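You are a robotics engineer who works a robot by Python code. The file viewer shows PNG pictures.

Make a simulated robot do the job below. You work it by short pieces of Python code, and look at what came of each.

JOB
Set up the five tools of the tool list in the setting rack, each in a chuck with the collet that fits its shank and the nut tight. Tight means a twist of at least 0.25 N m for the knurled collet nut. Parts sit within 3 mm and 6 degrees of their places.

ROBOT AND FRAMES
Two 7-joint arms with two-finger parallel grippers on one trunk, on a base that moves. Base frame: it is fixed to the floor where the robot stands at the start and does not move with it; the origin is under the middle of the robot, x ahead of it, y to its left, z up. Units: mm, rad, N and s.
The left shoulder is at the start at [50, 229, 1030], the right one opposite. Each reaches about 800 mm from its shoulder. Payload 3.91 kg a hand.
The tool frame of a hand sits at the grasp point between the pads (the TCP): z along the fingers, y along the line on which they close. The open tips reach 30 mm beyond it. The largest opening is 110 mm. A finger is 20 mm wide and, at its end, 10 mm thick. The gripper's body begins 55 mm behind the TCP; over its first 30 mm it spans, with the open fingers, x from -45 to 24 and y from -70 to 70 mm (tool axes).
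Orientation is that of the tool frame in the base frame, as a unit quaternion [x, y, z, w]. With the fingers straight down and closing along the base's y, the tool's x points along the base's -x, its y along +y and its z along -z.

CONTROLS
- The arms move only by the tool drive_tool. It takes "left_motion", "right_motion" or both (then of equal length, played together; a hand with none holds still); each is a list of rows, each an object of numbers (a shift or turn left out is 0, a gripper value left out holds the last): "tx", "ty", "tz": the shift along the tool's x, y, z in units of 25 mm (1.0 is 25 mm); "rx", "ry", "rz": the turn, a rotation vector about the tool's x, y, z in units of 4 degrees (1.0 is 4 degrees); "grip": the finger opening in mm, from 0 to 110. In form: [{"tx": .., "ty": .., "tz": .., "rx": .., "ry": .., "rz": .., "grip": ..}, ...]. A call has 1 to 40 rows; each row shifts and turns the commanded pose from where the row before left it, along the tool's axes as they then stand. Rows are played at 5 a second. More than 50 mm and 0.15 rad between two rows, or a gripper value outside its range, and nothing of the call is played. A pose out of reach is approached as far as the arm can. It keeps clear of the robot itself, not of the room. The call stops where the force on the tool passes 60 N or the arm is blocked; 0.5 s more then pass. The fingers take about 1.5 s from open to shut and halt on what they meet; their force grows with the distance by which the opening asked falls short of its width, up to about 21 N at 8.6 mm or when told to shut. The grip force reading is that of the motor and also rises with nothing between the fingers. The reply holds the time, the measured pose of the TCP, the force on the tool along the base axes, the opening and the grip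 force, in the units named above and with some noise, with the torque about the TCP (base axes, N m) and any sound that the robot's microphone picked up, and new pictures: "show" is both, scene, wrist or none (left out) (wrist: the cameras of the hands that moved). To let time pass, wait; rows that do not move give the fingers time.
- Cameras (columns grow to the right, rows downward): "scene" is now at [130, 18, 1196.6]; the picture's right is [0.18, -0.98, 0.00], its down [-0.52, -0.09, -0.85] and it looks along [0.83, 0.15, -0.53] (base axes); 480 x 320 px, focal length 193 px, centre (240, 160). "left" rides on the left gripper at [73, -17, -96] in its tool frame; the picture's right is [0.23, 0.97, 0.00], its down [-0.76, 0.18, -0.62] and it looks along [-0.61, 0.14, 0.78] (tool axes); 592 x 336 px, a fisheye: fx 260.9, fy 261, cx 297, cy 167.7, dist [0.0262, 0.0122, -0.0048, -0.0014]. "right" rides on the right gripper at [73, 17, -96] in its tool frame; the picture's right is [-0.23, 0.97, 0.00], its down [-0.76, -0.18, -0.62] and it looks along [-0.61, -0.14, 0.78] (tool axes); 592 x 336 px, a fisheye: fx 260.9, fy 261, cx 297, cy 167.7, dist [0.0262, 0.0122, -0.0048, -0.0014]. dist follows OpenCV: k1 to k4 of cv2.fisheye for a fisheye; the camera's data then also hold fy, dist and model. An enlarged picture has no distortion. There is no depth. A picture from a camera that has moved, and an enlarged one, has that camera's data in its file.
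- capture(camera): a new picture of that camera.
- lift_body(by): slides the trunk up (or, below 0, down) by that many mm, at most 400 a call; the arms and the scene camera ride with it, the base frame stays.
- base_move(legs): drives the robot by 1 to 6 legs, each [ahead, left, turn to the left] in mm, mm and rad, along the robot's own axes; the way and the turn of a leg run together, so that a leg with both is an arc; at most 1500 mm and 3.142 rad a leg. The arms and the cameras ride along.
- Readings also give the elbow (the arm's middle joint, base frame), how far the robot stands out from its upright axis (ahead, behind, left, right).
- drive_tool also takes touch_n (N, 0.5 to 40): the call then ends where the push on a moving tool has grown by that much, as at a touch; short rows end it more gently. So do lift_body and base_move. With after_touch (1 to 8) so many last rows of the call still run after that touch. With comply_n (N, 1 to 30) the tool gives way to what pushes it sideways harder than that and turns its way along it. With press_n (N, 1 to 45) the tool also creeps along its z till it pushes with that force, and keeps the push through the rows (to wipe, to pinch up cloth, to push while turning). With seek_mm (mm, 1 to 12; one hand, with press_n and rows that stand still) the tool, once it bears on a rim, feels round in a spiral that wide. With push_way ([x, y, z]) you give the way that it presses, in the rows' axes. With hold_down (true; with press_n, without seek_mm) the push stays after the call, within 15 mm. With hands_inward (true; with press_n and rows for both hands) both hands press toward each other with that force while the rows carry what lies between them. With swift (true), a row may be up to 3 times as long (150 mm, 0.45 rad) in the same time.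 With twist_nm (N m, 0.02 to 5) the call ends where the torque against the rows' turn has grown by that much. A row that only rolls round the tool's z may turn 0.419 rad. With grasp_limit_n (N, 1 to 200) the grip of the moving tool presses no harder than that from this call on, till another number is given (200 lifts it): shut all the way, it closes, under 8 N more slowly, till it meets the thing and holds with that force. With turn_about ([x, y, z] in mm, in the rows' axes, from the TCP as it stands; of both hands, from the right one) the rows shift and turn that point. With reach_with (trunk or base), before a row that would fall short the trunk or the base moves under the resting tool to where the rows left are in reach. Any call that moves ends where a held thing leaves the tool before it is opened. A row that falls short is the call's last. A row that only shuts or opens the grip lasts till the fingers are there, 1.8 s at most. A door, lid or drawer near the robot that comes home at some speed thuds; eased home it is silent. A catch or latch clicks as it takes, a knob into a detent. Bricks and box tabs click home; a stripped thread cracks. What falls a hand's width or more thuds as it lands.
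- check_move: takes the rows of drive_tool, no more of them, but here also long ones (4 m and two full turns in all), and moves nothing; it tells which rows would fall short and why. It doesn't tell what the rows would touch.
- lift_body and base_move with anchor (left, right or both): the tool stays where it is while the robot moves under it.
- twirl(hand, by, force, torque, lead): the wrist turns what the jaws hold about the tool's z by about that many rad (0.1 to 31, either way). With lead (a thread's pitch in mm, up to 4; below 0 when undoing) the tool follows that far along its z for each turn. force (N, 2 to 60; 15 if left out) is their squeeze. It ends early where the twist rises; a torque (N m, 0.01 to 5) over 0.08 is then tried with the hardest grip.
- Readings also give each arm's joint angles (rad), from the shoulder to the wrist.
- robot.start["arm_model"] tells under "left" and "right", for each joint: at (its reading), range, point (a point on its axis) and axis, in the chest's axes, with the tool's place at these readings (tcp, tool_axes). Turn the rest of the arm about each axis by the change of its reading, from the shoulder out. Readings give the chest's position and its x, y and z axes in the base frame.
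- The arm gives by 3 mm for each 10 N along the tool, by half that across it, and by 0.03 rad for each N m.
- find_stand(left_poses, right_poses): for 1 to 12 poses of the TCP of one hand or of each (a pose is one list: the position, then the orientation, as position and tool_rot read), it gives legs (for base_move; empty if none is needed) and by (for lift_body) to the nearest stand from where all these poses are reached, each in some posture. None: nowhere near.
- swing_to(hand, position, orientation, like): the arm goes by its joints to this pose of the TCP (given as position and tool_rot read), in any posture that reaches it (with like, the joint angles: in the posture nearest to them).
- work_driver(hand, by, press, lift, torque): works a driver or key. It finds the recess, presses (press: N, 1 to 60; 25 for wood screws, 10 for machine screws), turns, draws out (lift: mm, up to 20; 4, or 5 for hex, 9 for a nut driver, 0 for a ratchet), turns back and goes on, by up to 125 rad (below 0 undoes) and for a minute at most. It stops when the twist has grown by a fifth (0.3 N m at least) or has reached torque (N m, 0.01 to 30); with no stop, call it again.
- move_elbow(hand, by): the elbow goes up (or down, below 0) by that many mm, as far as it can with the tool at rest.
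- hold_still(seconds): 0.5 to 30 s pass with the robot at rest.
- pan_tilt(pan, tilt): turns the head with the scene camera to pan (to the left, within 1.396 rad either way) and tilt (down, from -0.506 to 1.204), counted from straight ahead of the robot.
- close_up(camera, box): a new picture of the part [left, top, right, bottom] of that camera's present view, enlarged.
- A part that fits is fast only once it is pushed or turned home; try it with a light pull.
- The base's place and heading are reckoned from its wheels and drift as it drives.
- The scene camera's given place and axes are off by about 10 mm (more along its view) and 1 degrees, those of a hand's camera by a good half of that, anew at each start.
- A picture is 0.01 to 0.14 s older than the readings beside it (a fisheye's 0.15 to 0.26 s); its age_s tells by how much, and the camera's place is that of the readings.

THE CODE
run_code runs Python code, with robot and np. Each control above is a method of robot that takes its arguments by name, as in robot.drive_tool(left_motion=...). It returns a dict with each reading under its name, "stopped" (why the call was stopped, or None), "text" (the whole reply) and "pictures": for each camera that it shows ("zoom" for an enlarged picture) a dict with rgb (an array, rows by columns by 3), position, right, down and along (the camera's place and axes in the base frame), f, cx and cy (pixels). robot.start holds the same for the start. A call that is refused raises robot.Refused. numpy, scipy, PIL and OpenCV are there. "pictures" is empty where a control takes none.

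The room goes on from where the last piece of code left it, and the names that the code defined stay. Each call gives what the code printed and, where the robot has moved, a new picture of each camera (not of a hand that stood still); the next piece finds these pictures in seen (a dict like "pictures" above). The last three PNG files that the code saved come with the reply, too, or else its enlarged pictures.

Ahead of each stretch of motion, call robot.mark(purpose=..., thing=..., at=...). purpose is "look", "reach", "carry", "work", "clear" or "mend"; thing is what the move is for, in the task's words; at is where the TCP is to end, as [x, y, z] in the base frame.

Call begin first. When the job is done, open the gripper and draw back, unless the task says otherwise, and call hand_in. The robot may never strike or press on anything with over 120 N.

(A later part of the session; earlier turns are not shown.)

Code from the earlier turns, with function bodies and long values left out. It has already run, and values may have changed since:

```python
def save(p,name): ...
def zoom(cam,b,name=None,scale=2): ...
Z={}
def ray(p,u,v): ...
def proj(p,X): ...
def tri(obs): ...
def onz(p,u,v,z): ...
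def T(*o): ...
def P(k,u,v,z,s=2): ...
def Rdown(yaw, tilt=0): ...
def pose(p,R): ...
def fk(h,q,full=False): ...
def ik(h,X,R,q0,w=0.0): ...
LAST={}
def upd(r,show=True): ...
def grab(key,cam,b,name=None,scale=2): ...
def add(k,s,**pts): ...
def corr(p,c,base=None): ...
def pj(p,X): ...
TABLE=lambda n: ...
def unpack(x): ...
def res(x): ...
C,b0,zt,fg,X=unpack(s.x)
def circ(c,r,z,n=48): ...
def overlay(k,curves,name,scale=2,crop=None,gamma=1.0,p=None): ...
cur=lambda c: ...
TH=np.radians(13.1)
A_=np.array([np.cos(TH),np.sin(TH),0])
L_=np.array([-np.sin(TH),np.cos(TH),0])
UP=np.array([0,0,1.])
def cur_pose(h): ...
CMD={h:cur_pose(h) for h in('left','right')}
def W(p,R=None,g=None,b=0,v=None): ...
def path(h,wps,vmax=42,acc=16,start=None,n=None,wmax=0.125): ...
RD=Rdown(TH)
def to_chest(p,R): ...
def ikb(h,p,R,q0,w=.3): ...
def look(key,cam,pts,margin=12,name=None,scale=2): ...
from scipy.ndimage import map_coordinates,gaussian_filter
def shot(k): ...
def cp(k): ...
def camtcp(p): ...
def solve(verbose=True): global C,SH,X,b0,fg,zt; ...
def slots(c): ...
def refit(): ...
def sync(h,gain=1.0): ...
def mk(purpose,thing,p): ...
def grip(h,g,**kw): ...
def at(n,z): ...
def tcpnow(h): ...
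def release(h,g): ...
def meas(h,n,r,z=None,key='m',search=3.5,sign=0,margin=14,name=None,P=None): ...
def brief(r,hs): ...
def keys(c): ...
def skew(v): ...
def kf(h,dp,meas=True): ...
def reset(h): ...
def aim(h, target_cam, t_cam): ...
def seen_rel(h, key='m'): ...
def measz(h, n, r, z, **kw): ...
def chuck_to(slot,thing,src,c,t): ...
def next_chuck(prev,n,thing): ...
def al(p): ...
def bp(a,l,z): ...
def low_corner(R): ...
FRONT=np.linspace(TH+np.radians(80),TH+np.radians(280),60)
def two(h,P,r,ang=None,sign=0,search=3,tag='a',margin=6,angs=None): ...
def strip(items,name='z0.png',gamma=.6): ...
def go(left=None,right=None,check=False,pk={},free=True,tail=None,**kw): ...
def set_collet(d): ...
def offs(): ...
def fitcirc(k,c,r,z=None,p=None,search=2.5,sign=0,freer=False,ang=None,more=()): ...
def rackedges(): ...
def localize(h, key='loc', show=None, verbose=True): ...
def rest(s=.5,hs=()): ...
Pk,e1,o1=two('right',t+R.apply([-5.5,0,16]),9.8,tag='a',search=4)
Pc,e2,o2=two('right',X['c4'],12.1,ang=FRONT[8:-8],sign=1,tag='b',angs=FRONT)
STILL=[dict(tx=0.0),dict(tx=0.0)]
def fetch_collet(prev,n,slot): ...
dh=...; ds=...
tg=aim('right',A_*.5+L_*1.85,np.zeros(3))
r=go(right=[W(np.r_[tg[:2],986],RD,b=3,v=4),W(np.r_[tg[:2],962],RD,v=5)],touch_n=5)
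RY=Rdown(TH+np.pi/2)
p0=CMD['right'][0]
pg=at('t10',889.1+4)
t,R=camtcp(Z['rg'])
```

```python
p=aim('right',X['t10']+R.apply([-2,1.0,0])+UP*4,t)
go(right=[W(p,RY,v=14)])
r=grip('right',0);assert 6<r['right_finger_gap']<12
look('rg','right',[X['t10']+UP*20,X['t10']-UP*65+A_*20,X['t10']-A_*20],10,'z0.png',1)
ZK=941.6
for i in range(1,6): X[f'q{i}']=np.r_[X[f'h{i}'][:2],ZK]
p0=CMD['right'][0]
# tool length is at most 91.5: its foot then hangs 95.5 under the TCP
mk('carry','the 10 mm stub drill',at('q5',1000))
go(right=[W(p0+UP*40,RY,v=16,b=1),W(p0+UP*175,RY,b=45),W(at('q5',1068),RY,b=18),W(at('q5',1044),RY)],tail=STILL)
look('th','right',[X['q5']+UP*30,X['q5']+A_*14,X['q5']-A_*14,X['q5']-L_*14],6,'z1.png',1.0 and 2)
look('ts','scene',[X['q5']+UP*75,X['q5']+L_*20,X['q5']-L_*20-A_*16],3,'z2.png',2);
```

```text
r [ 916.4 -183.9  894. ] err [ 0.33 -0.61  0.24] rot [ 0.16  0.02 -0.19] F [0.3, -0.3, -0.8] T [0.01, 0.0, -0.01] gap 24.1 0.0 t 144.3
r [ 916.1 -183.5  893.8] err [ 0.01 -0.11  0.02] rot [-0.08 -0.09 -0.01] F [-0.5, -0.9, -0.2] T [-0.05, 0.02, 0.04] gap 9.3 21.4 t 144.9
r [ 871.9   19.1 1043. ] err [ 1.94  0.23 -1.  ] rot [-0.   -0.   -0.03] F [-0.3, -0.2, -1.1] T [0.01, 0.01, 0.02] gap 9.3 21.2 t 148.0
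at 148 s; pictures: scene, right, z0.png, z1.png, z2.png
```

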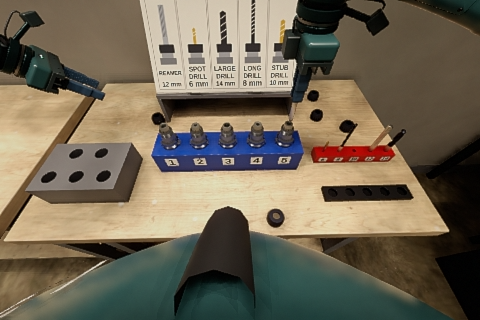

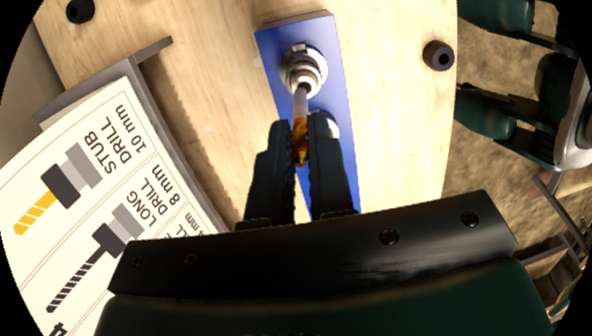

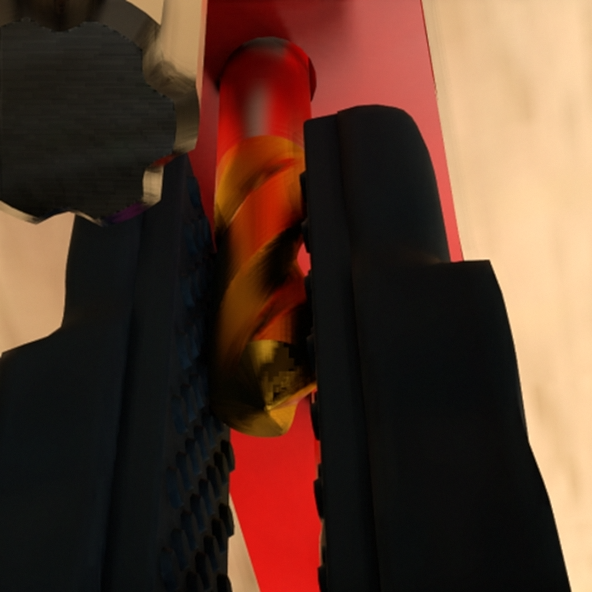

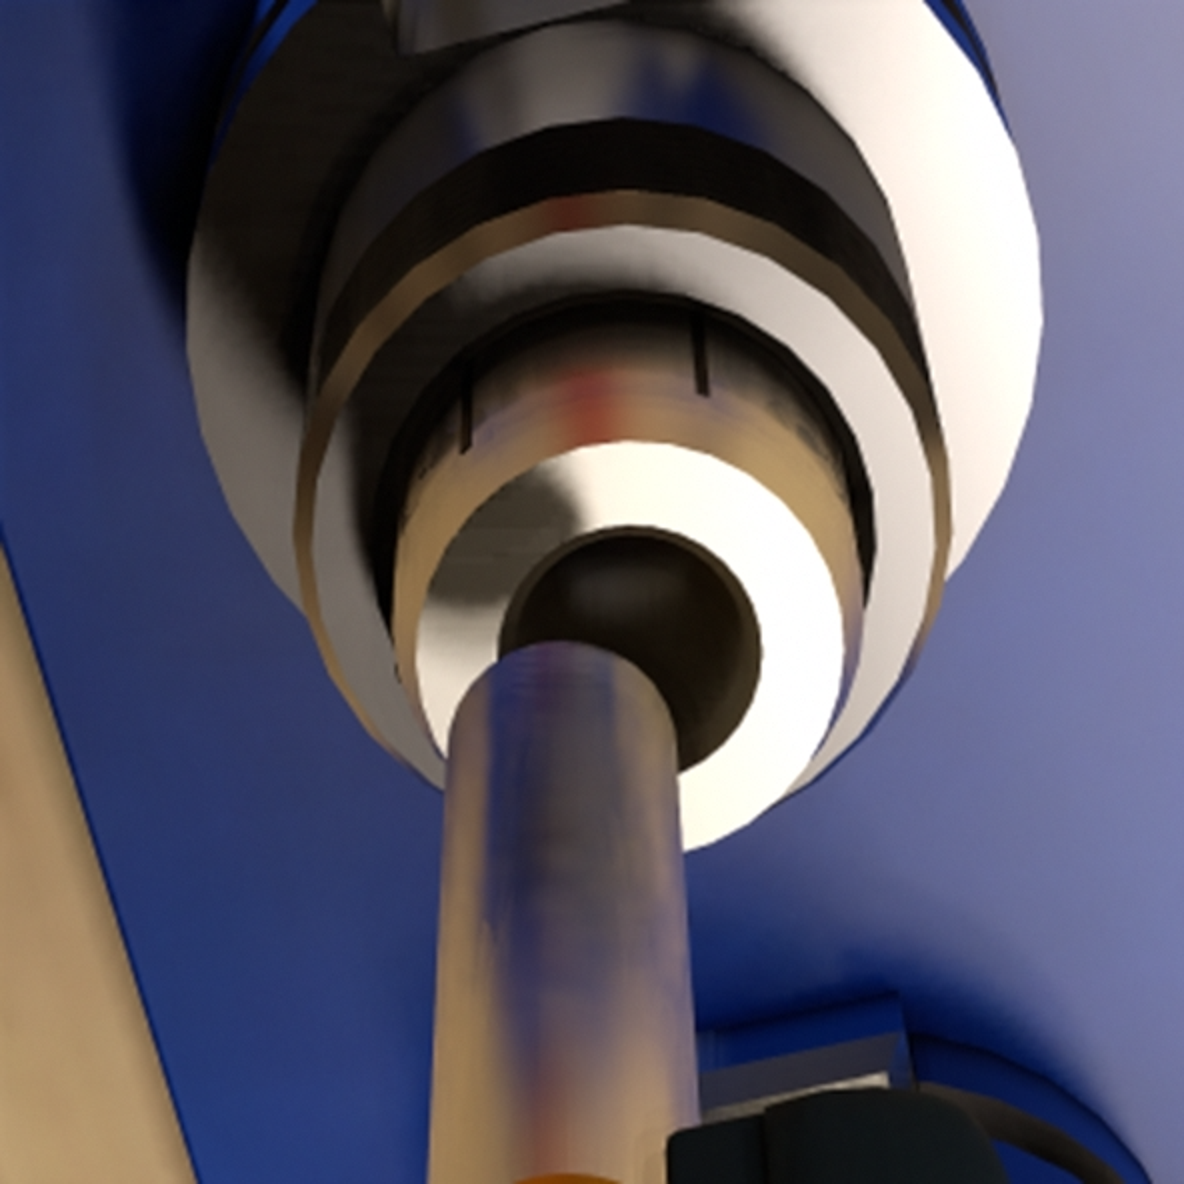

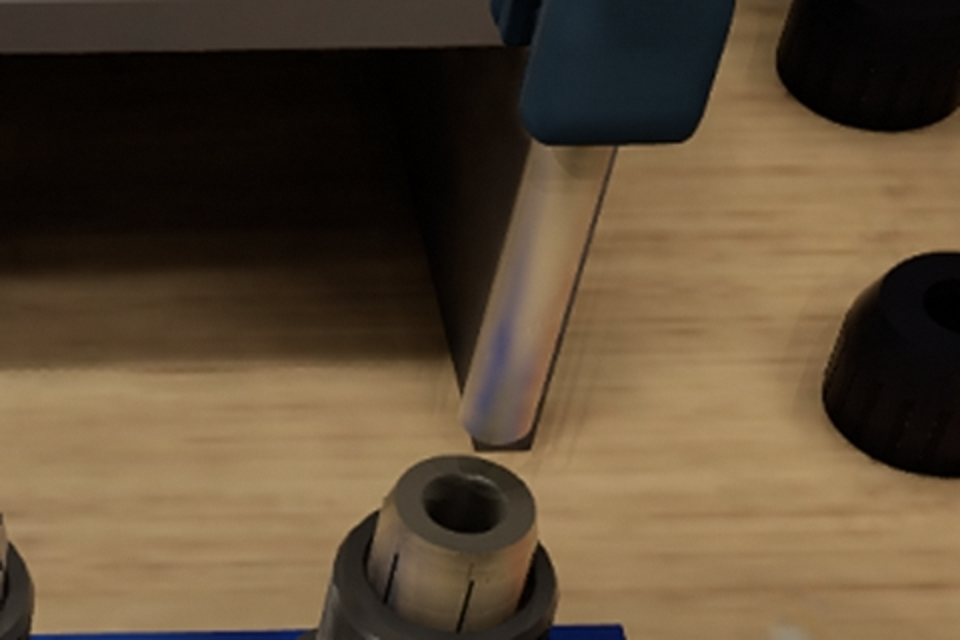

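```python
def facing(k,P,half=85):
    d=cp(k)['position']-P;a=np.arctan2(d[1],d[0]);return np.linspace(a-np.radians(half),a+np.radians(half),60)
def tri_circ(keys,P,r,half=None,search=2,sign=0,it=2):
    for i in range(it):
        cs=[fitcirc(k,P,r,search=search if i==0 else 1.0,sign=sign,ang=None if half is None else facing(k,P,half)) for k in keys]
        P,e=tri([(cp(k),*pj(cp(k),c[0])) for k,c in zip(keys,cs)])
    return P,e,[round(c[2],2) for c in cs],[c[0] for c in cs]
def shank_dir(k,P,r,z0=6,z1=40):
    # sideways place of the shank's outline against the upright through P, low and high
    p=cp(k);g=gaussian_filter(np.log(Z[k]['rgb'].astype(float)+8),(1,1,0));d=p['position']-P;d[2]=0;d/=np.linalg.norm(d);s=np.cross(UP,d)
    zs=np.linspace(z0,z1,40);best=None;px=np.linalg.norm(P-p['position'])/p['f'];w=max(px,.1)
    def smp(o):
        Q=P+zs[:,None]*UP+o[:,None]*s;dd=Q-p['position'];zz=dd@p['along'];uv=[p['cy']+p['f']*(dd@p['down'])/zz-.5,p['cx']+p['f']*(dd@p['right'])/zz-.5]
        return np.stack([map_coordinates(g[...,j],uv,order=1,mode='nearest') for j in range(3)],1)
    for o0 in np.arange(-.6,.61,.1):
        for sl in np.arange(-.08,.081,.004):
            o=o0+sl*zs;sc=sum(np.mean(np.sqrt(np.linalg.norm(smp(o+m*r+w)-smp(o+m*r-w),axis=1))) for m in(-1,1))
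            if best is None or sc>best[0]: best=(sc,o0,sl)
    return best[1],best[2],s
Pb,_=tri([(cp('th'),281,376),(cp('ts'),249,209)])
Pb,e1,s1,cb=tri_circ(['th','ts'],Pb,5,half=85,search=1.2)
Pq,e2,s2,cq=tri_circ(['th','ts'],X['q5'],9.8)
t,R=camtcp(Z['th'])
print(al(Pb),e1,s1,al(Pq),e2,s2,'offset',al(Pq-Pb),'foot in tool',R.inv().apply(Pb-t))
for k in('th','ts'):
    o0,sl,s=shank_dir(k,Pb,5,6,35);print(k,o0,np.degrees(sl),al(s))
strip([(k,[circ(b_,5,b_[2],24),circ(q_,9.8,q_[2])]) for k,b_,q_ in zip(['th','ts'],cb,cq)])
```

```text
[ 852.64 -179.09  957.31] [0.3 0.3] [0.89, 0.41] [ 849.96 -177.37  944.07] [0.05 0.05] [0.37, 0.46] offset [ -2.68   1.72 -13.24] foot in tool [-0.13  0.2  86.24]
th 0.19999999999999984 3.975693351829396e-15 [ 0.98 -0.2  -0.  ]
ts 0.19999999999999984 0.22918311805233346 [-0.34 -0.94  0.  ]
at 148 s; pictures: z0.png
```

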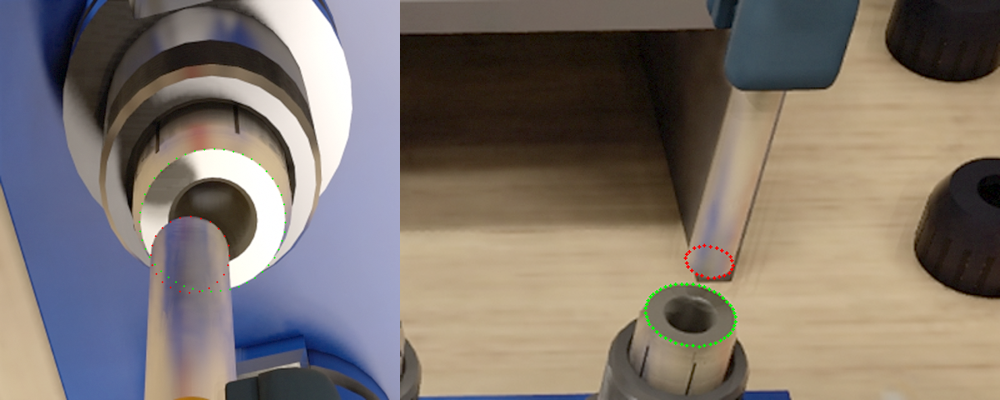

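```python
z0=cur_pose('right')[0][2];d=Pq-Pb
tg=aim('right',np.r_[d[:2],0],np.zeros(3))
r=go(right=[W(np.r_[tg[:2],z0+d[2]+7],RY,b=2,v=4),W(np.r_[tg[:2],z0+d[2]-2],RY,b=1,v=3),W(np.r_[tg[:2],z0+d[2]-44],RY,v=5)],touch_n=5)
print('depth',z0+d[2]-r['right_position'][2])
look('ts','scene',[X['q5']+UP*55,X['q5']+L_*20,X['q5']-L_*20-A_*16],3,'z2.png',2);
```

```text
r [868.7  21.2 994.8] err [0.6  1.12 9.04] rot [-0.07 -0.09 -0.03] F [0.4, -0.5, 0.3] T [-0.03, 0.01, -0.04] gap 9.3 21.0 t 151.3
    ["stopped in row 14 (right hand): the force on the tool changed by as much as was asked; the commanded pose now lies on the row's line, as far along as the tool got"]
depth 34.96178576942248
at 151 s; pictures: scene, right, z2.png
```

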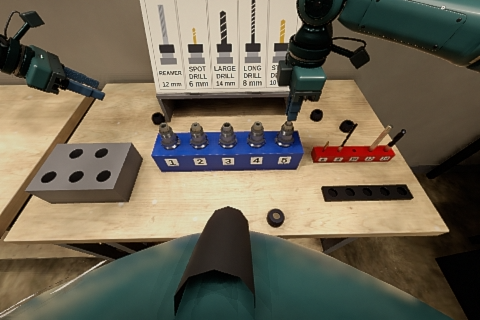

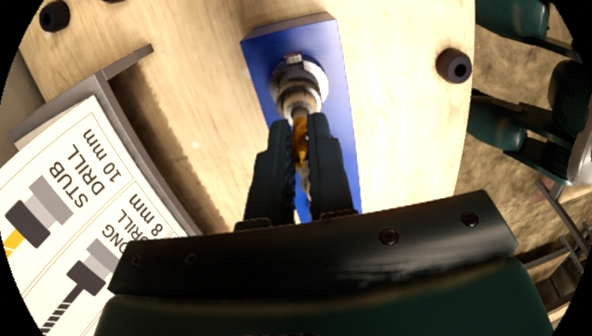

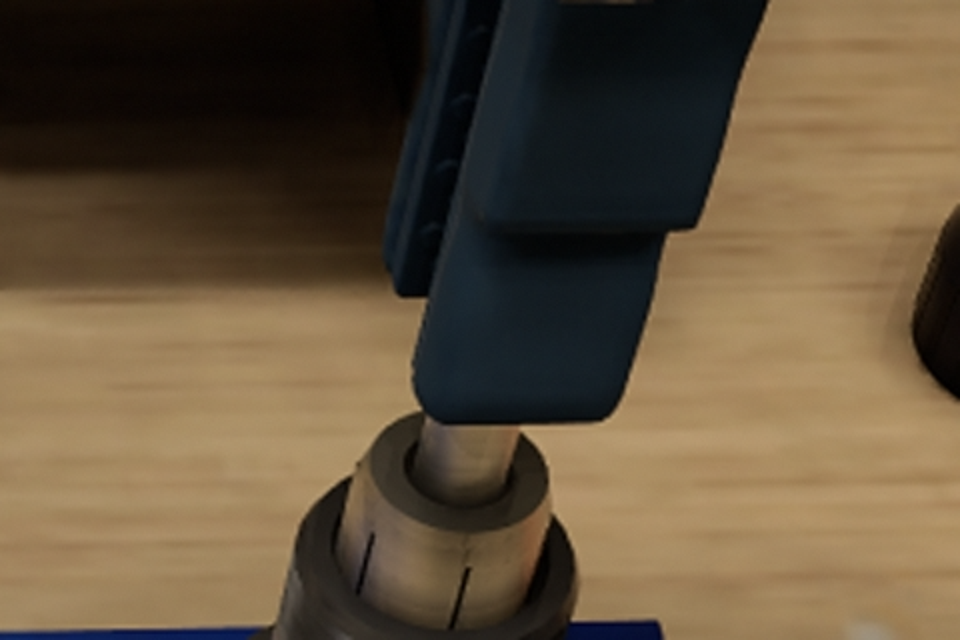

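```python
TL={n:82+X[n][2]-X['t10'][2] for n in('t6','t8','t10','t12','t14')}
ZK=943.5
for i in range(1,6): X[f'q{i}']=np.r_[X[f'h{i}'][:2],ZK]
def measure_tool(slot,rad,drop,R=None):
    t,R=tcpnow('right');Pb=t+R.apply([0,0,drop]);q=X[slot]
    look('th','right',[q+UP*38,q+A_*14,q-A_*14,q-L_*14,q+L_*14],6)
    look('ts','scene',[q+UP*55,q+L_*20,q-L_*20-A_*16],3)
    Pb,e1,s1,cb=tri_circ(['th','ts'],Pb,rad,half=85,search=2.5,it=3)
    Pq,e2,s2,cq=tri_circ(['th','ts'],q,9.8,search=3,it=3)
    print('foot',al(Pb),e1,s1,'collet',al(Pq),e2,s2,'offset',al(Pq-Pb),'foot in tool',R.inv().apply(Pb-t))
    for k in('th','ts'):
        o0,sl,s=shank_dir(k,Pb,rad,5,28);print(k,round(o0,2),round(np.degrees(sl),2),al(s))
    strip([(k,[circ(b_,rad,b_[2],24),circ(q_,9.8,q_[2])]) for k,b_,q_ in zip(['th','ts'],cb,cq)])
    return Pq-Pb
def insert_tool(d,R=None):
    R=R or CMD['right'][1];z0=cur_pose('right')[0][2];tg=aim('right',np.r_[d[:2],0],np.zeros(3))
    r=go(right=[W(np.r_[tg[:2],z0+d[2]+min(7,-d[2]*.6)],R,b=2,v=4),W(np.r_[tg[:2],z0+d[2]-2],R,b=1,v=3),W(np.r_[tg[:2],z0+d[2]-41],R,v=5)],touch_n=5)
    dep=z0+d[2]-r['right_position'][2];print('depth',dep);return dep
p0=CMD['right'][0]
mk('clear','the 10 mm stub drill',p0+UP*45);release('right',20)
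pg=X['t6']+RY.apply([-2,1,0])+UP*8
mk('reach','the 6 mm spot drill',pg)
go(right=[W(p0+UP*62,RY,b=22,g=20),W(np.r_[pg[:2],1045],RY,b=50),W(pg+UP*35,RY,b=1),W(pg,RY,v=16)])
r=grip('right',0);assert 3<r['right_finger_gap']<8
drop=TL['t6']+8;p0=CMD['right'][0];hz=ZK+drop+10
mk('carry','the 6 mm spot drill',at('q2',ZK+drop-35))
go(right=[W(p0+UP*36,RY,v=16,b=1),W(np.r_[p0[:2],1092],RY,b=60),W(at('q4',1092),RY,b=30),W(at('q2',1060),RY,b=22),W(at('q2',hz),RY)],tail=STILL)
d=measure_tool('q2',3,drop)
```

```text
r [868.6  21.3 994.8] err [ 0.5   1.22 -0.12] rot [-0.07 -0.09 -0.03] F [0.1, -0.2, 0.4] T [0.01, 0.02, 0.04] gap 20.4 0.0 t 152.2
r [895.2 -95.6 879.8] err [-0.35  0.09 -1.15] rot [-0.16 -0.02  0.22] F [0.0, 0.7, -0.1] T [0.0, 0.01, 0.02] gap 20.4 0.0 t 154.8
r [895.8 -96.2 880.7] err [ 0.34 -0.54  0.52] rot [-0.15 -0.02  0.21] F [-0.3, -0.2, 0.7] T [0.0, -0.04, 0.04] gap 4.7 20.4 t 155.5
r [ 817.4  239.5 1027.8] err [-0.89  1.34  0.44] rot [-0.   -0.    0.22] F [0.5, -0.1, 0.1] T [0.0, -0.03, 0.0] gap 4.7 20.5 t 159.4
foot [849.88  45.6  953.15] [0. 0.] [0.83, 0.26] collet [849.21  45.27 943.82] [0.16 0.16] [0.26, 0.29] offset [-0.67 -0.32 -9.33] foot in tool [ 1.32  0.05 73.76]
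th -0.0 0.23 [ 0.98 -0.21 -0.  ]
ts -0.0 0.0 [ 0.29 -0.96  0.  ]
at 159 s; pictures: scene, right, z0.png
```

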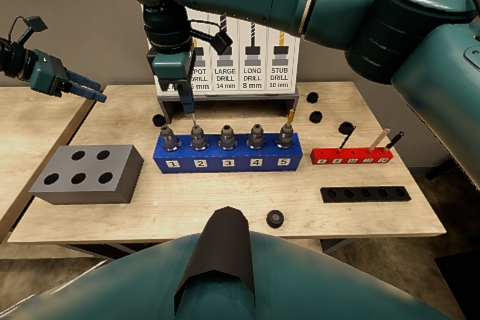

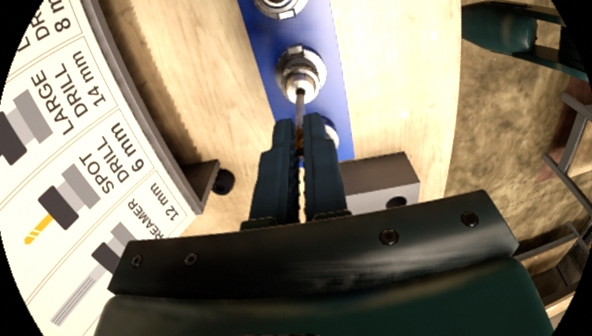

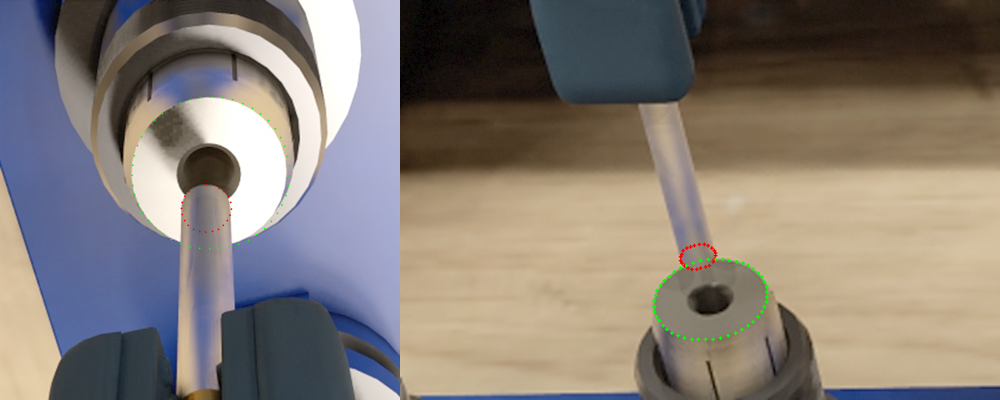

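```python
dep=insert_tool(d)
for n in('nR3','nR2','nF'):
    print(n,ikb('right',at(n,830),RD,LAST['right_joint angles']))
for tl in(.5,.6,.7,.8):
    R=Rdown(TH,tl);p=np.r_[X['nR1'][:2],zt+3]-low_corner(R);print(tl,al(p),ikb('right',p,R,[1.2,.5,-1.5,.6,1.5,-1,.8]))
```

```text
r [816.1 238.8 982.5] err [-1.01  0.29  5.03] rot [-0.16 -0.02  0.2 ] F [-0.6, 0.6, 0.8] T [-0.04, 0.03, 0.01] gap 4.7 21.2 t 162.5
    ["stopped in row 12 (right hand): the force on the tool changed by as much as was asked; the commanded pose now lies on the row's line, as far along as the tool got"]
depth 35.97062373317647
nR3 (array([ 1.35,  0.64, -1.63,  0.84,  1.57, -1.31,  0.19]), np.float64(1.3623669502210344e-11))
nR2 (array([ 1.35,  0.13, -1.59,  0.13,  1.59, -1.34, -0.02]), np.float64(1.3022796285694611))
nF (array([ 1.04,  0.6 , -1.57,  2.23,  1.04, -1.6 ,  1.59]), np.float64(1.198865830901023e-11))
0.5 [1131.73 -345.93  831.78] (array([ 1.3 ,  0.15, -1.37,  0.13,  1.4 , -0.77, -0.05]), np.float64(17.015219619111594))
0.6 [1128.65 -345.93  831.06] (array([ 1.28,  0.15, -1.42,  0.13,  1.47, -0.69, -0.07]), np.float64(4.14285802497265))
0.7 [1125.66 -345.93  830.05] (array([ 1.26,  0.32, -1.56,  0.47,  1.36, -0.58,  0.23]), np.float64(1.9322338227828572e-10))
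0.8 [1122.78 -345.93  828.73] (array([ 1.25,  0.41, -1.63,  0.65,  1.17, -0.47,  0.49]), np.float64(4.299855392824093e-12))
at 162 s; pictures: scene, right
```

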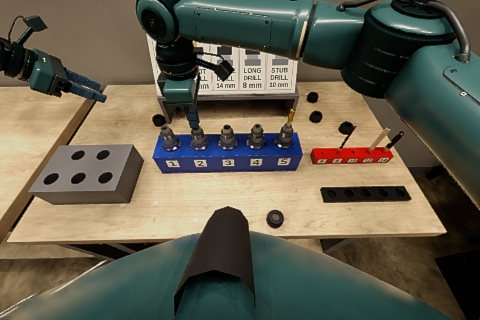

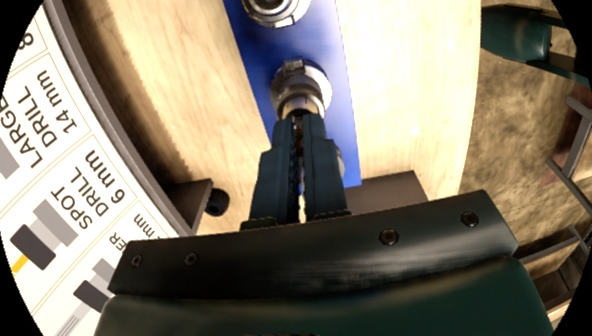

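```python
p0=CMD['right'][0]
mk('clear','the 6 mm spot drill',p0+UP*45);release('right',18)
mk('reach','the front collet nut',at('nF',831))
go(right=[W(p0+UP*48,RY,b=22,g=18),W(bp(760,-20,1030),RY,b=60,g=56),W(at('nF',930),RY,b=40),W(at('nF',872),RY)],tail=STILL)
def meas_nut(h,P,key='m',search=4,name='z0.png',usemean=True):
    t,R=tcpnow(h);dz=(t[2]-cur_pose(h)[0][2])/2 if usemean else 0
    P=P+UP*dz;look(key,h,[P+d*25 for d in(A_,-A_,L_,-L_)]+[P-UP*27+d*22 for d in(A_,-A_,L_,-L_)],5)
    c,_,s=fitcirc(key,P,8.4,search=search,more=[(16.8,0,0)]);t,R=camtcp(Z[key])
    print('nut d',al(c-P),'score',round(s,2),'in tool',R.inv().apply(c-t))
    if name: overlay(key,[circ(c,8.4,c[2]),circ(c,16.8,c[2]),circ(c,20.8,c[2]-26.8),circ(c,20.8,c[2]-11)],name,1.3,gamma=.45)
    return c,t,R
c,t,R=meas_nut('right',X['nF'])
look('sh','scene',[X['c5']+UP*65,X['h5'],X['h1']+L_*30],10,'z1.png',2);
```

```text
r [816.1 238.8 982.5] err [-1.01  0.29 -0.02] rot [-0.16 -0.02  0.2 ] F [0.6, 0.7, 0.0] T [-0.01, 0.01, 0.0] gap 17.7 0.1 t 163.1
r [684.1  11.9 872.6] err [-0.04 -1.11  0.6 ] rot [-0.16 -0.02  0.22] F [-0.5, -0.8, 0.2] T [0.04, 0.0, 0.01] gap 55.6 0.0 t 165.9
nut d [0.84 1.19 0.  ] score 0.04 in tool [-1.81 -1.55 48.45]
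at 166 s; pictures: scene, right, z0.png, z1.png
```

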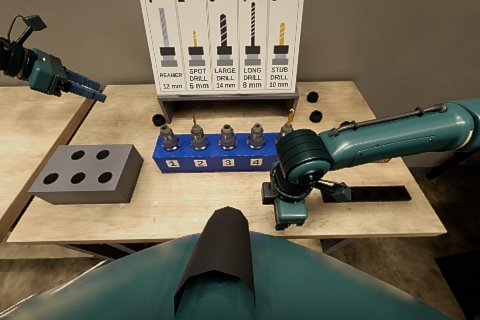

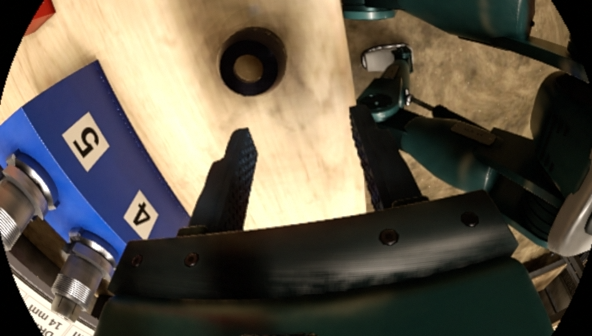

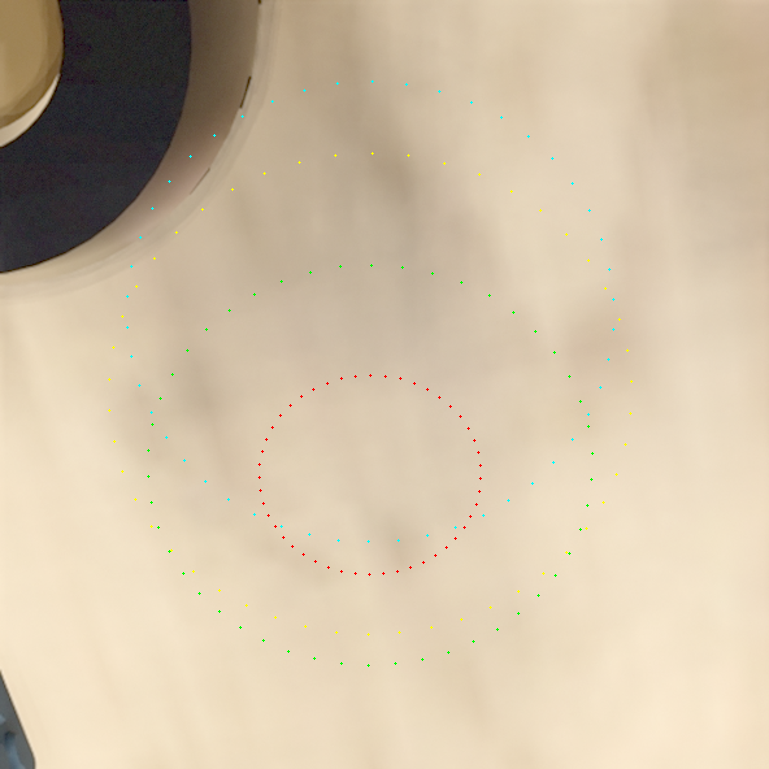

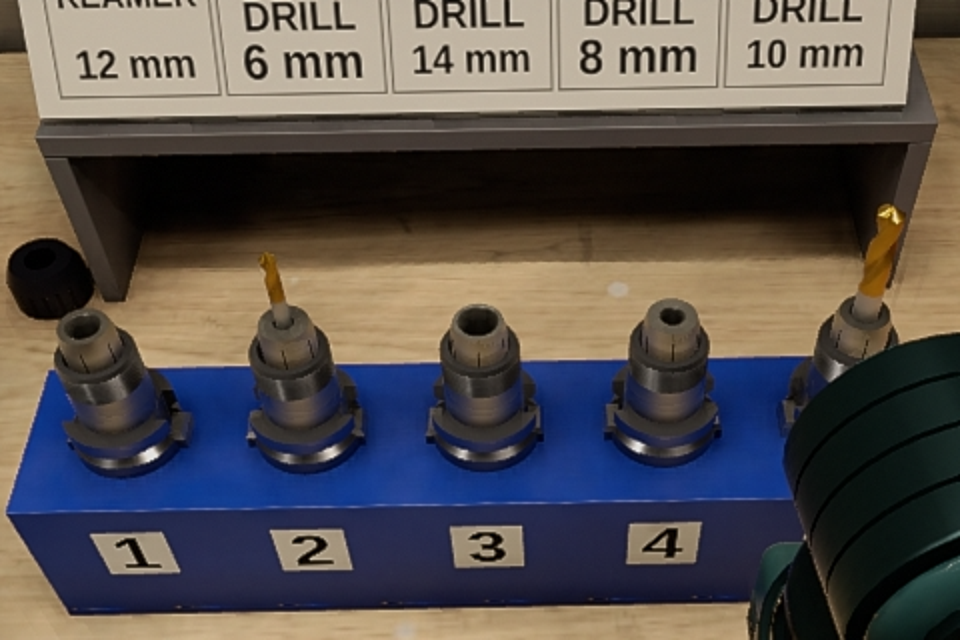

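```python
pc=robot.capture(camera='right')['pictures']['right'];pc['cam']='right';q=corr(pc,C['right'])
print('nut by hand cam',al(onz(q,249,68,824.4)),'model',al(X['nF']),'rFRB px',proj(q,X['rFRB']),'rFRT px',proj(q,X['rFRT']))
print(LAST['right_joint angles'],LAST['right_tool_rot'],LAST['right_elbow'],LAST['chest position'])
grab('sh','scene',[235,165,340,235]);overlay('sh',[circ(X['nF'],16.8,824.4),circ(onz(q,249,68,824.4),16.8,824.4)],'z1.png',2,gamma=.6)
print(al(onz(cp('s_nF'),247,133,824.4)))
```

```text
nut by hand cam [ 690.46 -180.42  824.4 ] model [ 669.28 -142.39  824.42] rFRB px [95.55 56.8 ] rFRT px [ 19.73 103.57]
[1.389, 0.588, -1.766, 2.292, 1.262, -1.454, 0.141] [0.784, -0.62, 0.001, 0.001] [773.7, -271.4, 1104.8] [388.1, 40.9, 1156.0]
[ 668.96 -142.96  824.4 ]
at 166 s; pictures: z1.png
```

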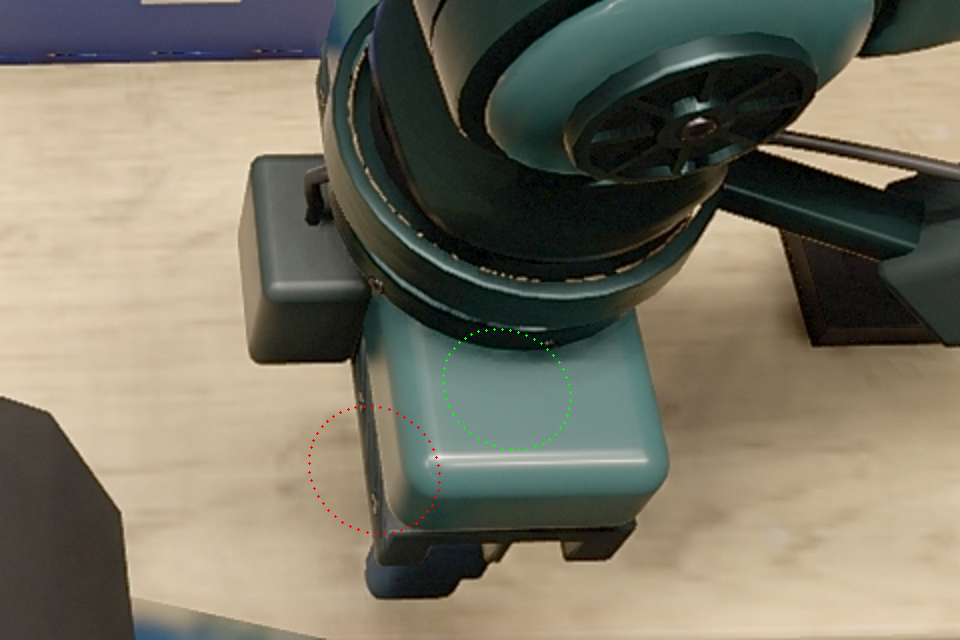

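```python
X['nF2']=onz(q,249,68,824.4)
c,t,R=meas_nut('right',X['nF2'])
p=aim('right',c+UP*6.3,t)
mk('reach','the front collet nut',p)
go(right=[W(np.r_[p[:2],871],RY,b=8,g=56),W(np.r_[p[:2],862],RY)],tail=STILL)
c,t,R=meas_nut('right',c)
```

```text
nut d [0.76 0.85 0.  ] score 0.3 in tool [ 36.56 -22.66  48.42]
r [715.4 -17.7 863.3] err [0.92 0.49 1.3 ] rot [-0.16 -0.02  0.22] F [0.5, -0.2, 0.7] T [0.0, 0.0, 0.01] gap 55.6 0.1 t 167.4
nut d [ 1.91 -0.6   0.  ] score 0.06 in tool [-0.06 -1.29 38.25]
at 167 s; pictures: scene, right, z0.png
```

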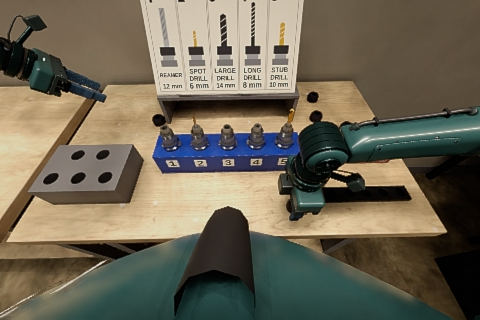

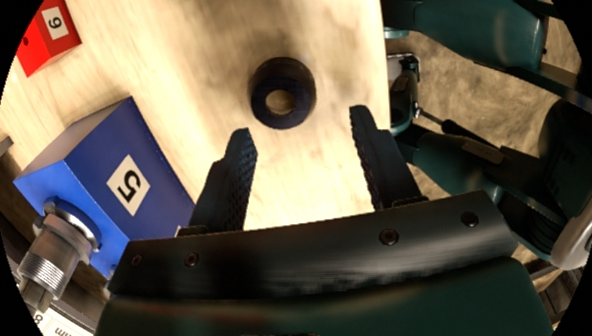

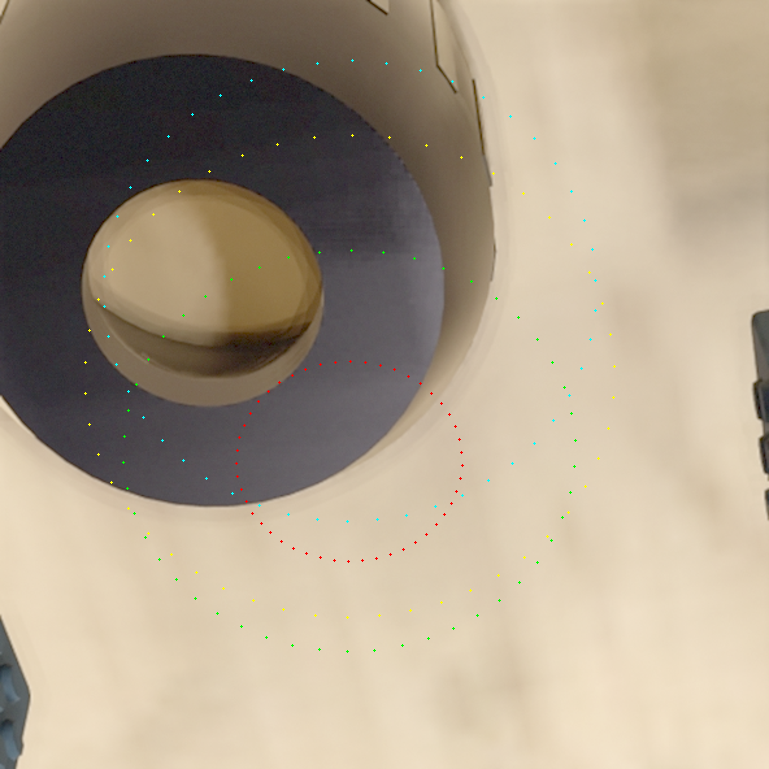

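```python
c1=onz(cp('m'),203/1.3,293/1.3,824.4);c1,t,R=meas_nut('right',c1,name=None);print(al(c1))
rest(1.0,['right'])
c,t,R=meas_nut('right',c1,search=5);print(al(c))
```

```text
nut d [0.3  0.39 0.  ] score 0.35 in tool [15.22 -8.59 38.49]
[ 700.48 -195.43  823.98]
r [715.1 -17.5 863.4] err [0.39 0.58 0.85] rot [-0.15 -0.02  0.21] F [-0.6, -0.2, 0.3] T [0.01, -0.03, -0.04] gap 55.6 0.1 t 168.4
nut d [-0.09  0.28  0.  ] score 0.3 in tool [15.17 -8.67 39.06]
[ 700.39 -195.16  823.6 ]
at 168 s; pictures: scene, z0.png
```

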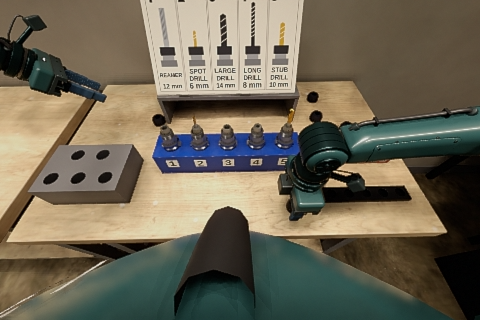

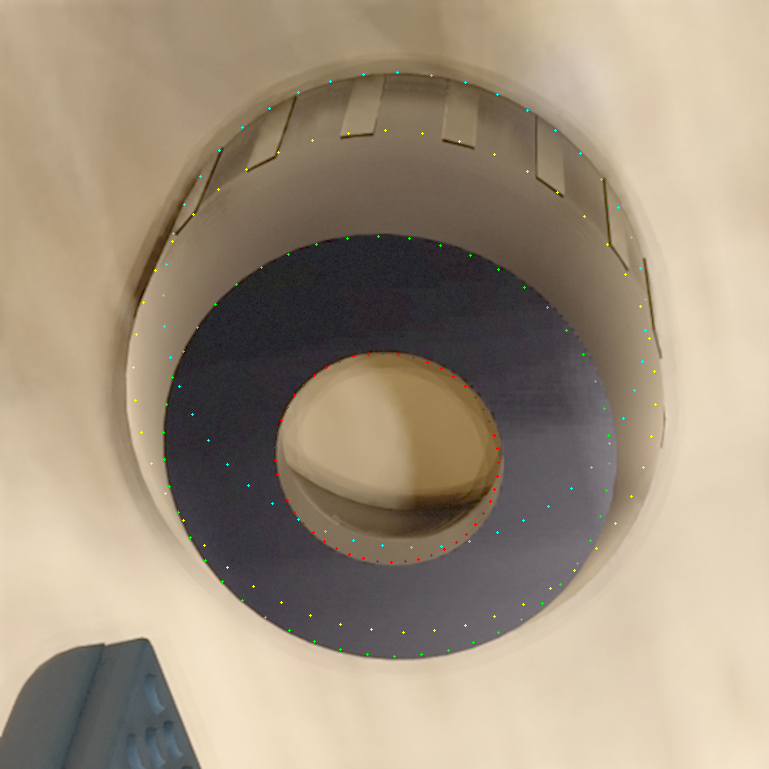

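```python
def meas_nut(h,P,key='m',search=4,name='z0.png',usemean=True):
    t,R=tcpnow(h);dz=(t[2]-cur_pose(h)[0][2])/2 if usemean else 0
    P=P+UP*dz;look(key,h,[P+d*25 for d in(A_,-A_,L_,-L_)]+[P-UP*27+d*22 for d in(A_,-A_,L_,-L_)],5)
    c,_,s=fitcirc(key,P,8.55,search=search,more=[(17.05,0,0)]);t,R=camtcp(Z[key])
    print('nut d',al(c-P),'score',round(s,2),'in tool',R.inv().apply(c-t))
    if name: overlay(key,[circ(c,8.55,c[2]),circ(c,17.05,c[2]),circ(c,21,c[2]-26.8),circ(c,21,c[2]-11)],name,1.3,gamma=.45)
    return c,t,R,s
c,t,R,s=meas_nut('right',np.r_[c[:2],824.4],name=None)
p=aim('right',c+UP*6.3,t)
mk('reach','the front collet nut',p)
go(right=[W(np.r_[p[:2],862],RY,b=3,g=56),W(p,RY,v=14)])
r=grip('right',0);assert 39<r['right_finger_gap']<44
t,R=tcpnow('right');c,t,R,s=meas_nut('right',np.r_[t[:2],824.4]);o=R.inv().apply(c-t);assert s>.2
p0=CMD['right'][0];tg=at('q2',1018)-RY.apply([o[0],o[1],0])
mk('carry','the collet nut for the spot drill',np.r_[tg[:2],958])
go(right=[W(p0+UP*150,RY,b=90),W(bp(760,-20,1035),RY,b=60),W(np.r_[tg[:2],1035],RY,b=12),W(tg,RY)],tail=STILL)
look('th','right',[X['q2']+UP*70+A_*24,X['q2']+UP*70-A_*24,X['q2']-L_*22-UP*20,X['q2']+UP*70+L_*22],4,'z1.png',1.0 and 2)
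look('ts','scene',[X['q2']+UP*85,X['q2']+L_*25,X['q2']-L_*25-A_*16-UP*20],3,'z2.png',2);
```

```text
nut d [-0.31 -0.03  0.  ] score 0.74 in tool [15.2  -8.36 38.64]
r [725.9 -32.7 830.2] err [-0.64 -2.   -0.45] rot [-0.09  0.07  0.22] F [0.9, 0.8, -0.1] T [-0.02, 0.0, 0.0] gap 55.6 0.0 t 169.6
r [725.7 -32.8 830.2] err [-0.71 -1.66 -0.32] rot [-0.15 -0.03  0.21] F [-0.4, 0.4, 0.6] T [0.02, -0.02, 0.01] gap 40.9 20.6 t 170.7
nut d [0.18 0.11 0.  ] score 0.69 in tool [-0.12 -0.19  6.14]
r [ 821.7  239.6 1019. ] err [3.56 1.6  1.  ] rot [-0.16 -0.02  0.22] F [0.5, 0.3, -0.8] T [0.0, 0.0, 0.0] gap 40.9 20.8 t 173.8
at 174 s; pictures: scene, right, z0.png, z1.png, z2.png
```

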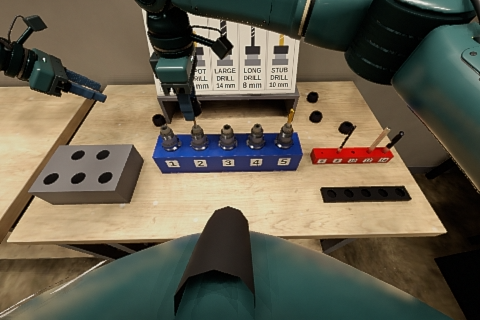

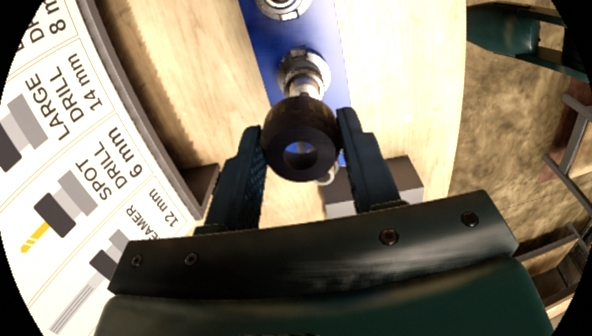

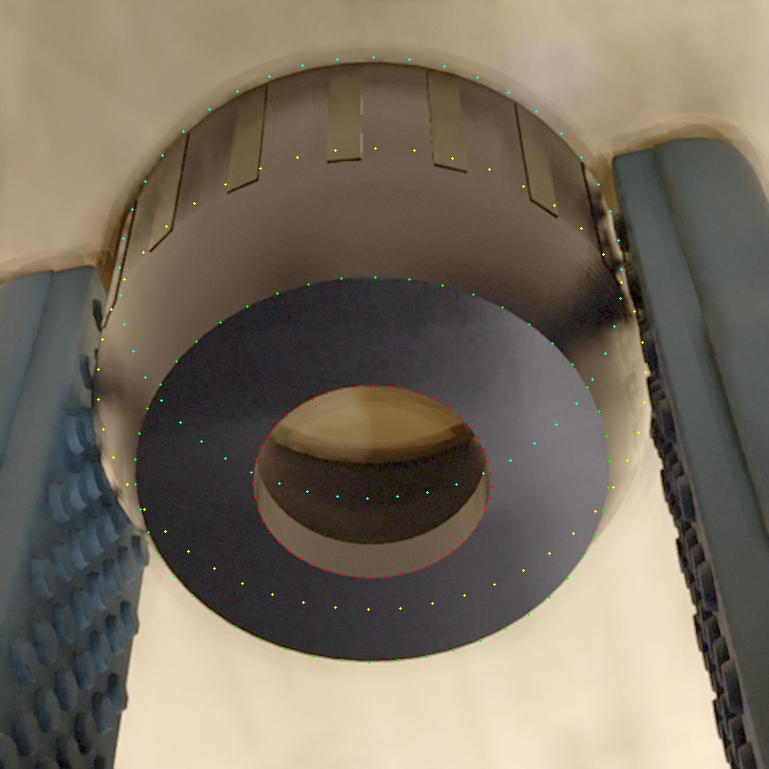

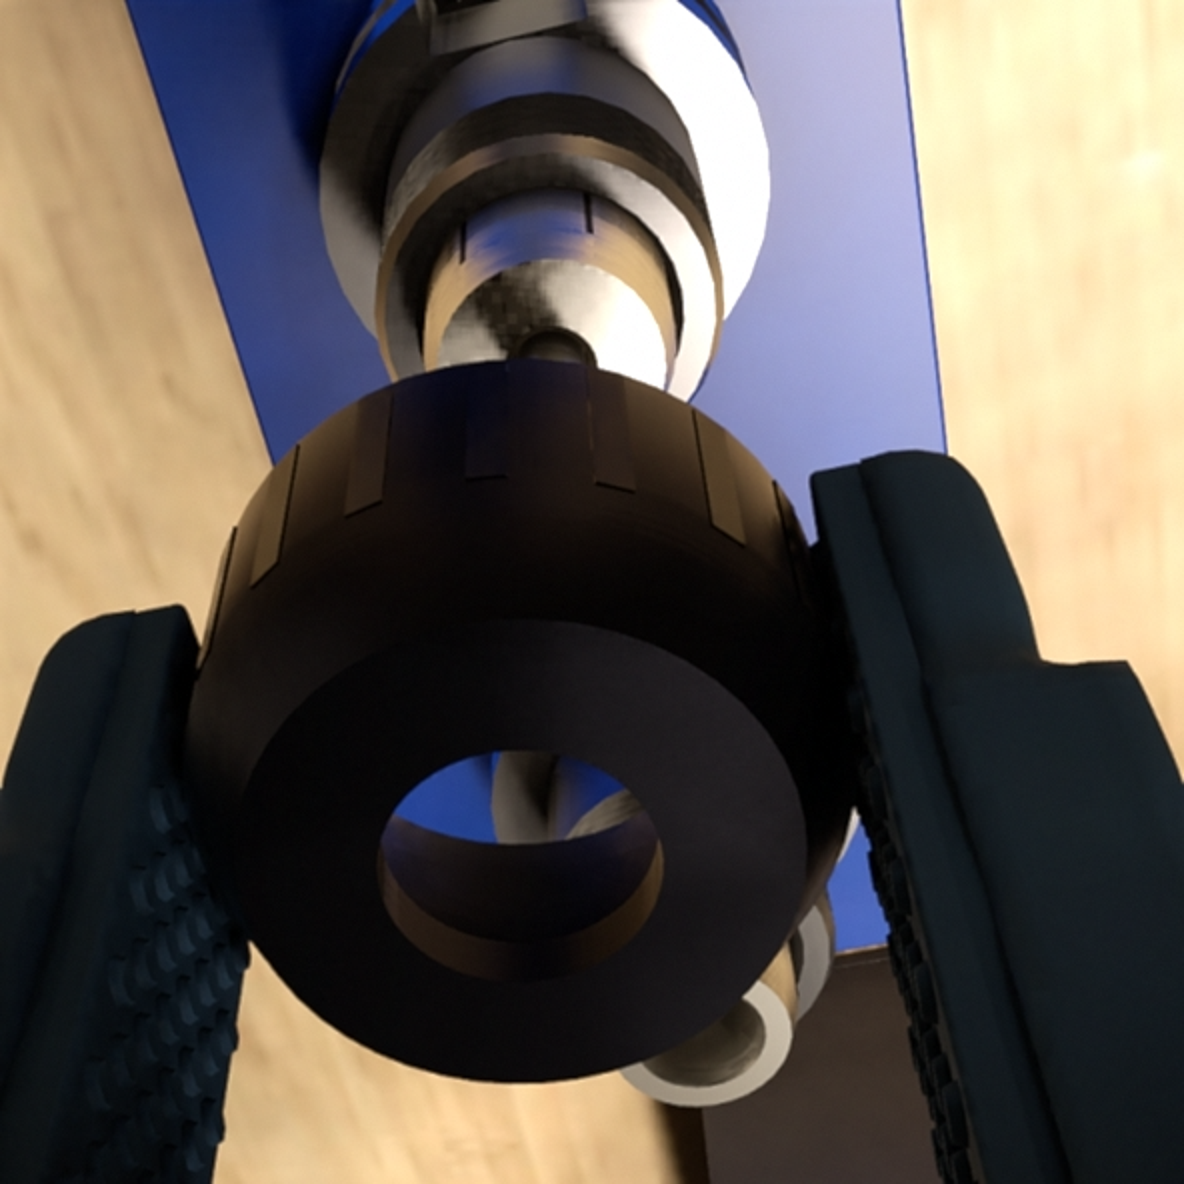

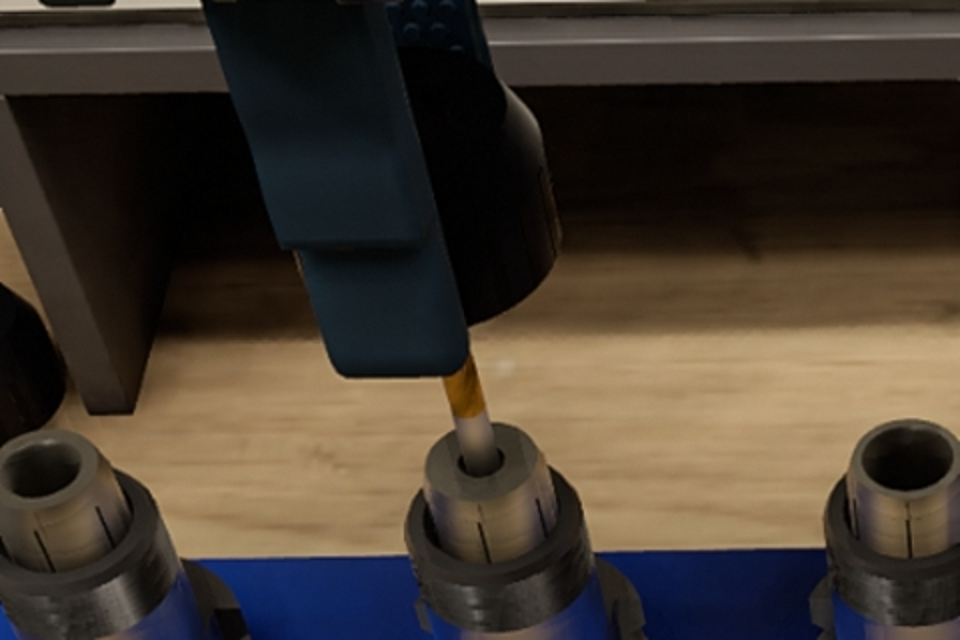

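```python
t,R=camtcp(Z['th'])
cn,_,s=fitcirc('th',t+R.apply(o),8.55,search=2,more=[(17.05,0,0)]);o=R.inv().apply(cn-t);print('nut in tool',o,s)
Pc,e,s,cc=tri_circ(['th','ts'],X['c2'],14.7,half=80,search=3,it=3);print('nose',al(Pc),e,s,'model',al(X['c2']))
for k in('th','ts'): print(k,fitcirc(k,Pc,14.7,ang=facing(k,Pc,80),freer=True,search=1))
print('tcp cam',al(t),'reading',al(cur_pose('right')[0]),'offset',al(Pc-cn))
fing=[t+R.apply([x,y,z]) for x in(-10,10) for y in(30.4,) for z in np.linspace(0,30,16)]
fing2=[t+R.apply([x,y,z]) for x in(-10,10) for y in(20.4,) for z in np.linspace(0,30,16)]
overlay('ts',[circ(cn,21,cn[2]-26.8),circ(cn,21,cn[2]-11),fing,fing2,circ(Pc,14.7,Pc[2])],'z0.png',3,gamma=.5,crop=[100,0,330,320])
overlay('th',[circ(cn,21,cn[2]-26.8),circ(cn,17.05,cn[2]),circ(Pc,14.7,Pc[2])],'z1.png',1.4,gamma=.6)
```

```text
nut in tool [-0.13 -0.14  6.14] 0.5740555814725845
nose [850.75  45.65 927.25] [0.92 0.92] [0.54, 0.28] model [850.97  46.49 929.4 ]
th (array([818.16, 238.43, 927.25]), 14.85, 0.5865428168824643)
ts (array([817.66, 237.33, 927.25]), 15.45, 0.3468375508673871)
tcp cam [ 854.01   46.   1018.03] reading [ 854.62   47.13 1019.  ] offset [ -3.39  -0.48 -84.63]
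at 174 s; pictures: z0.png, z1.png
```

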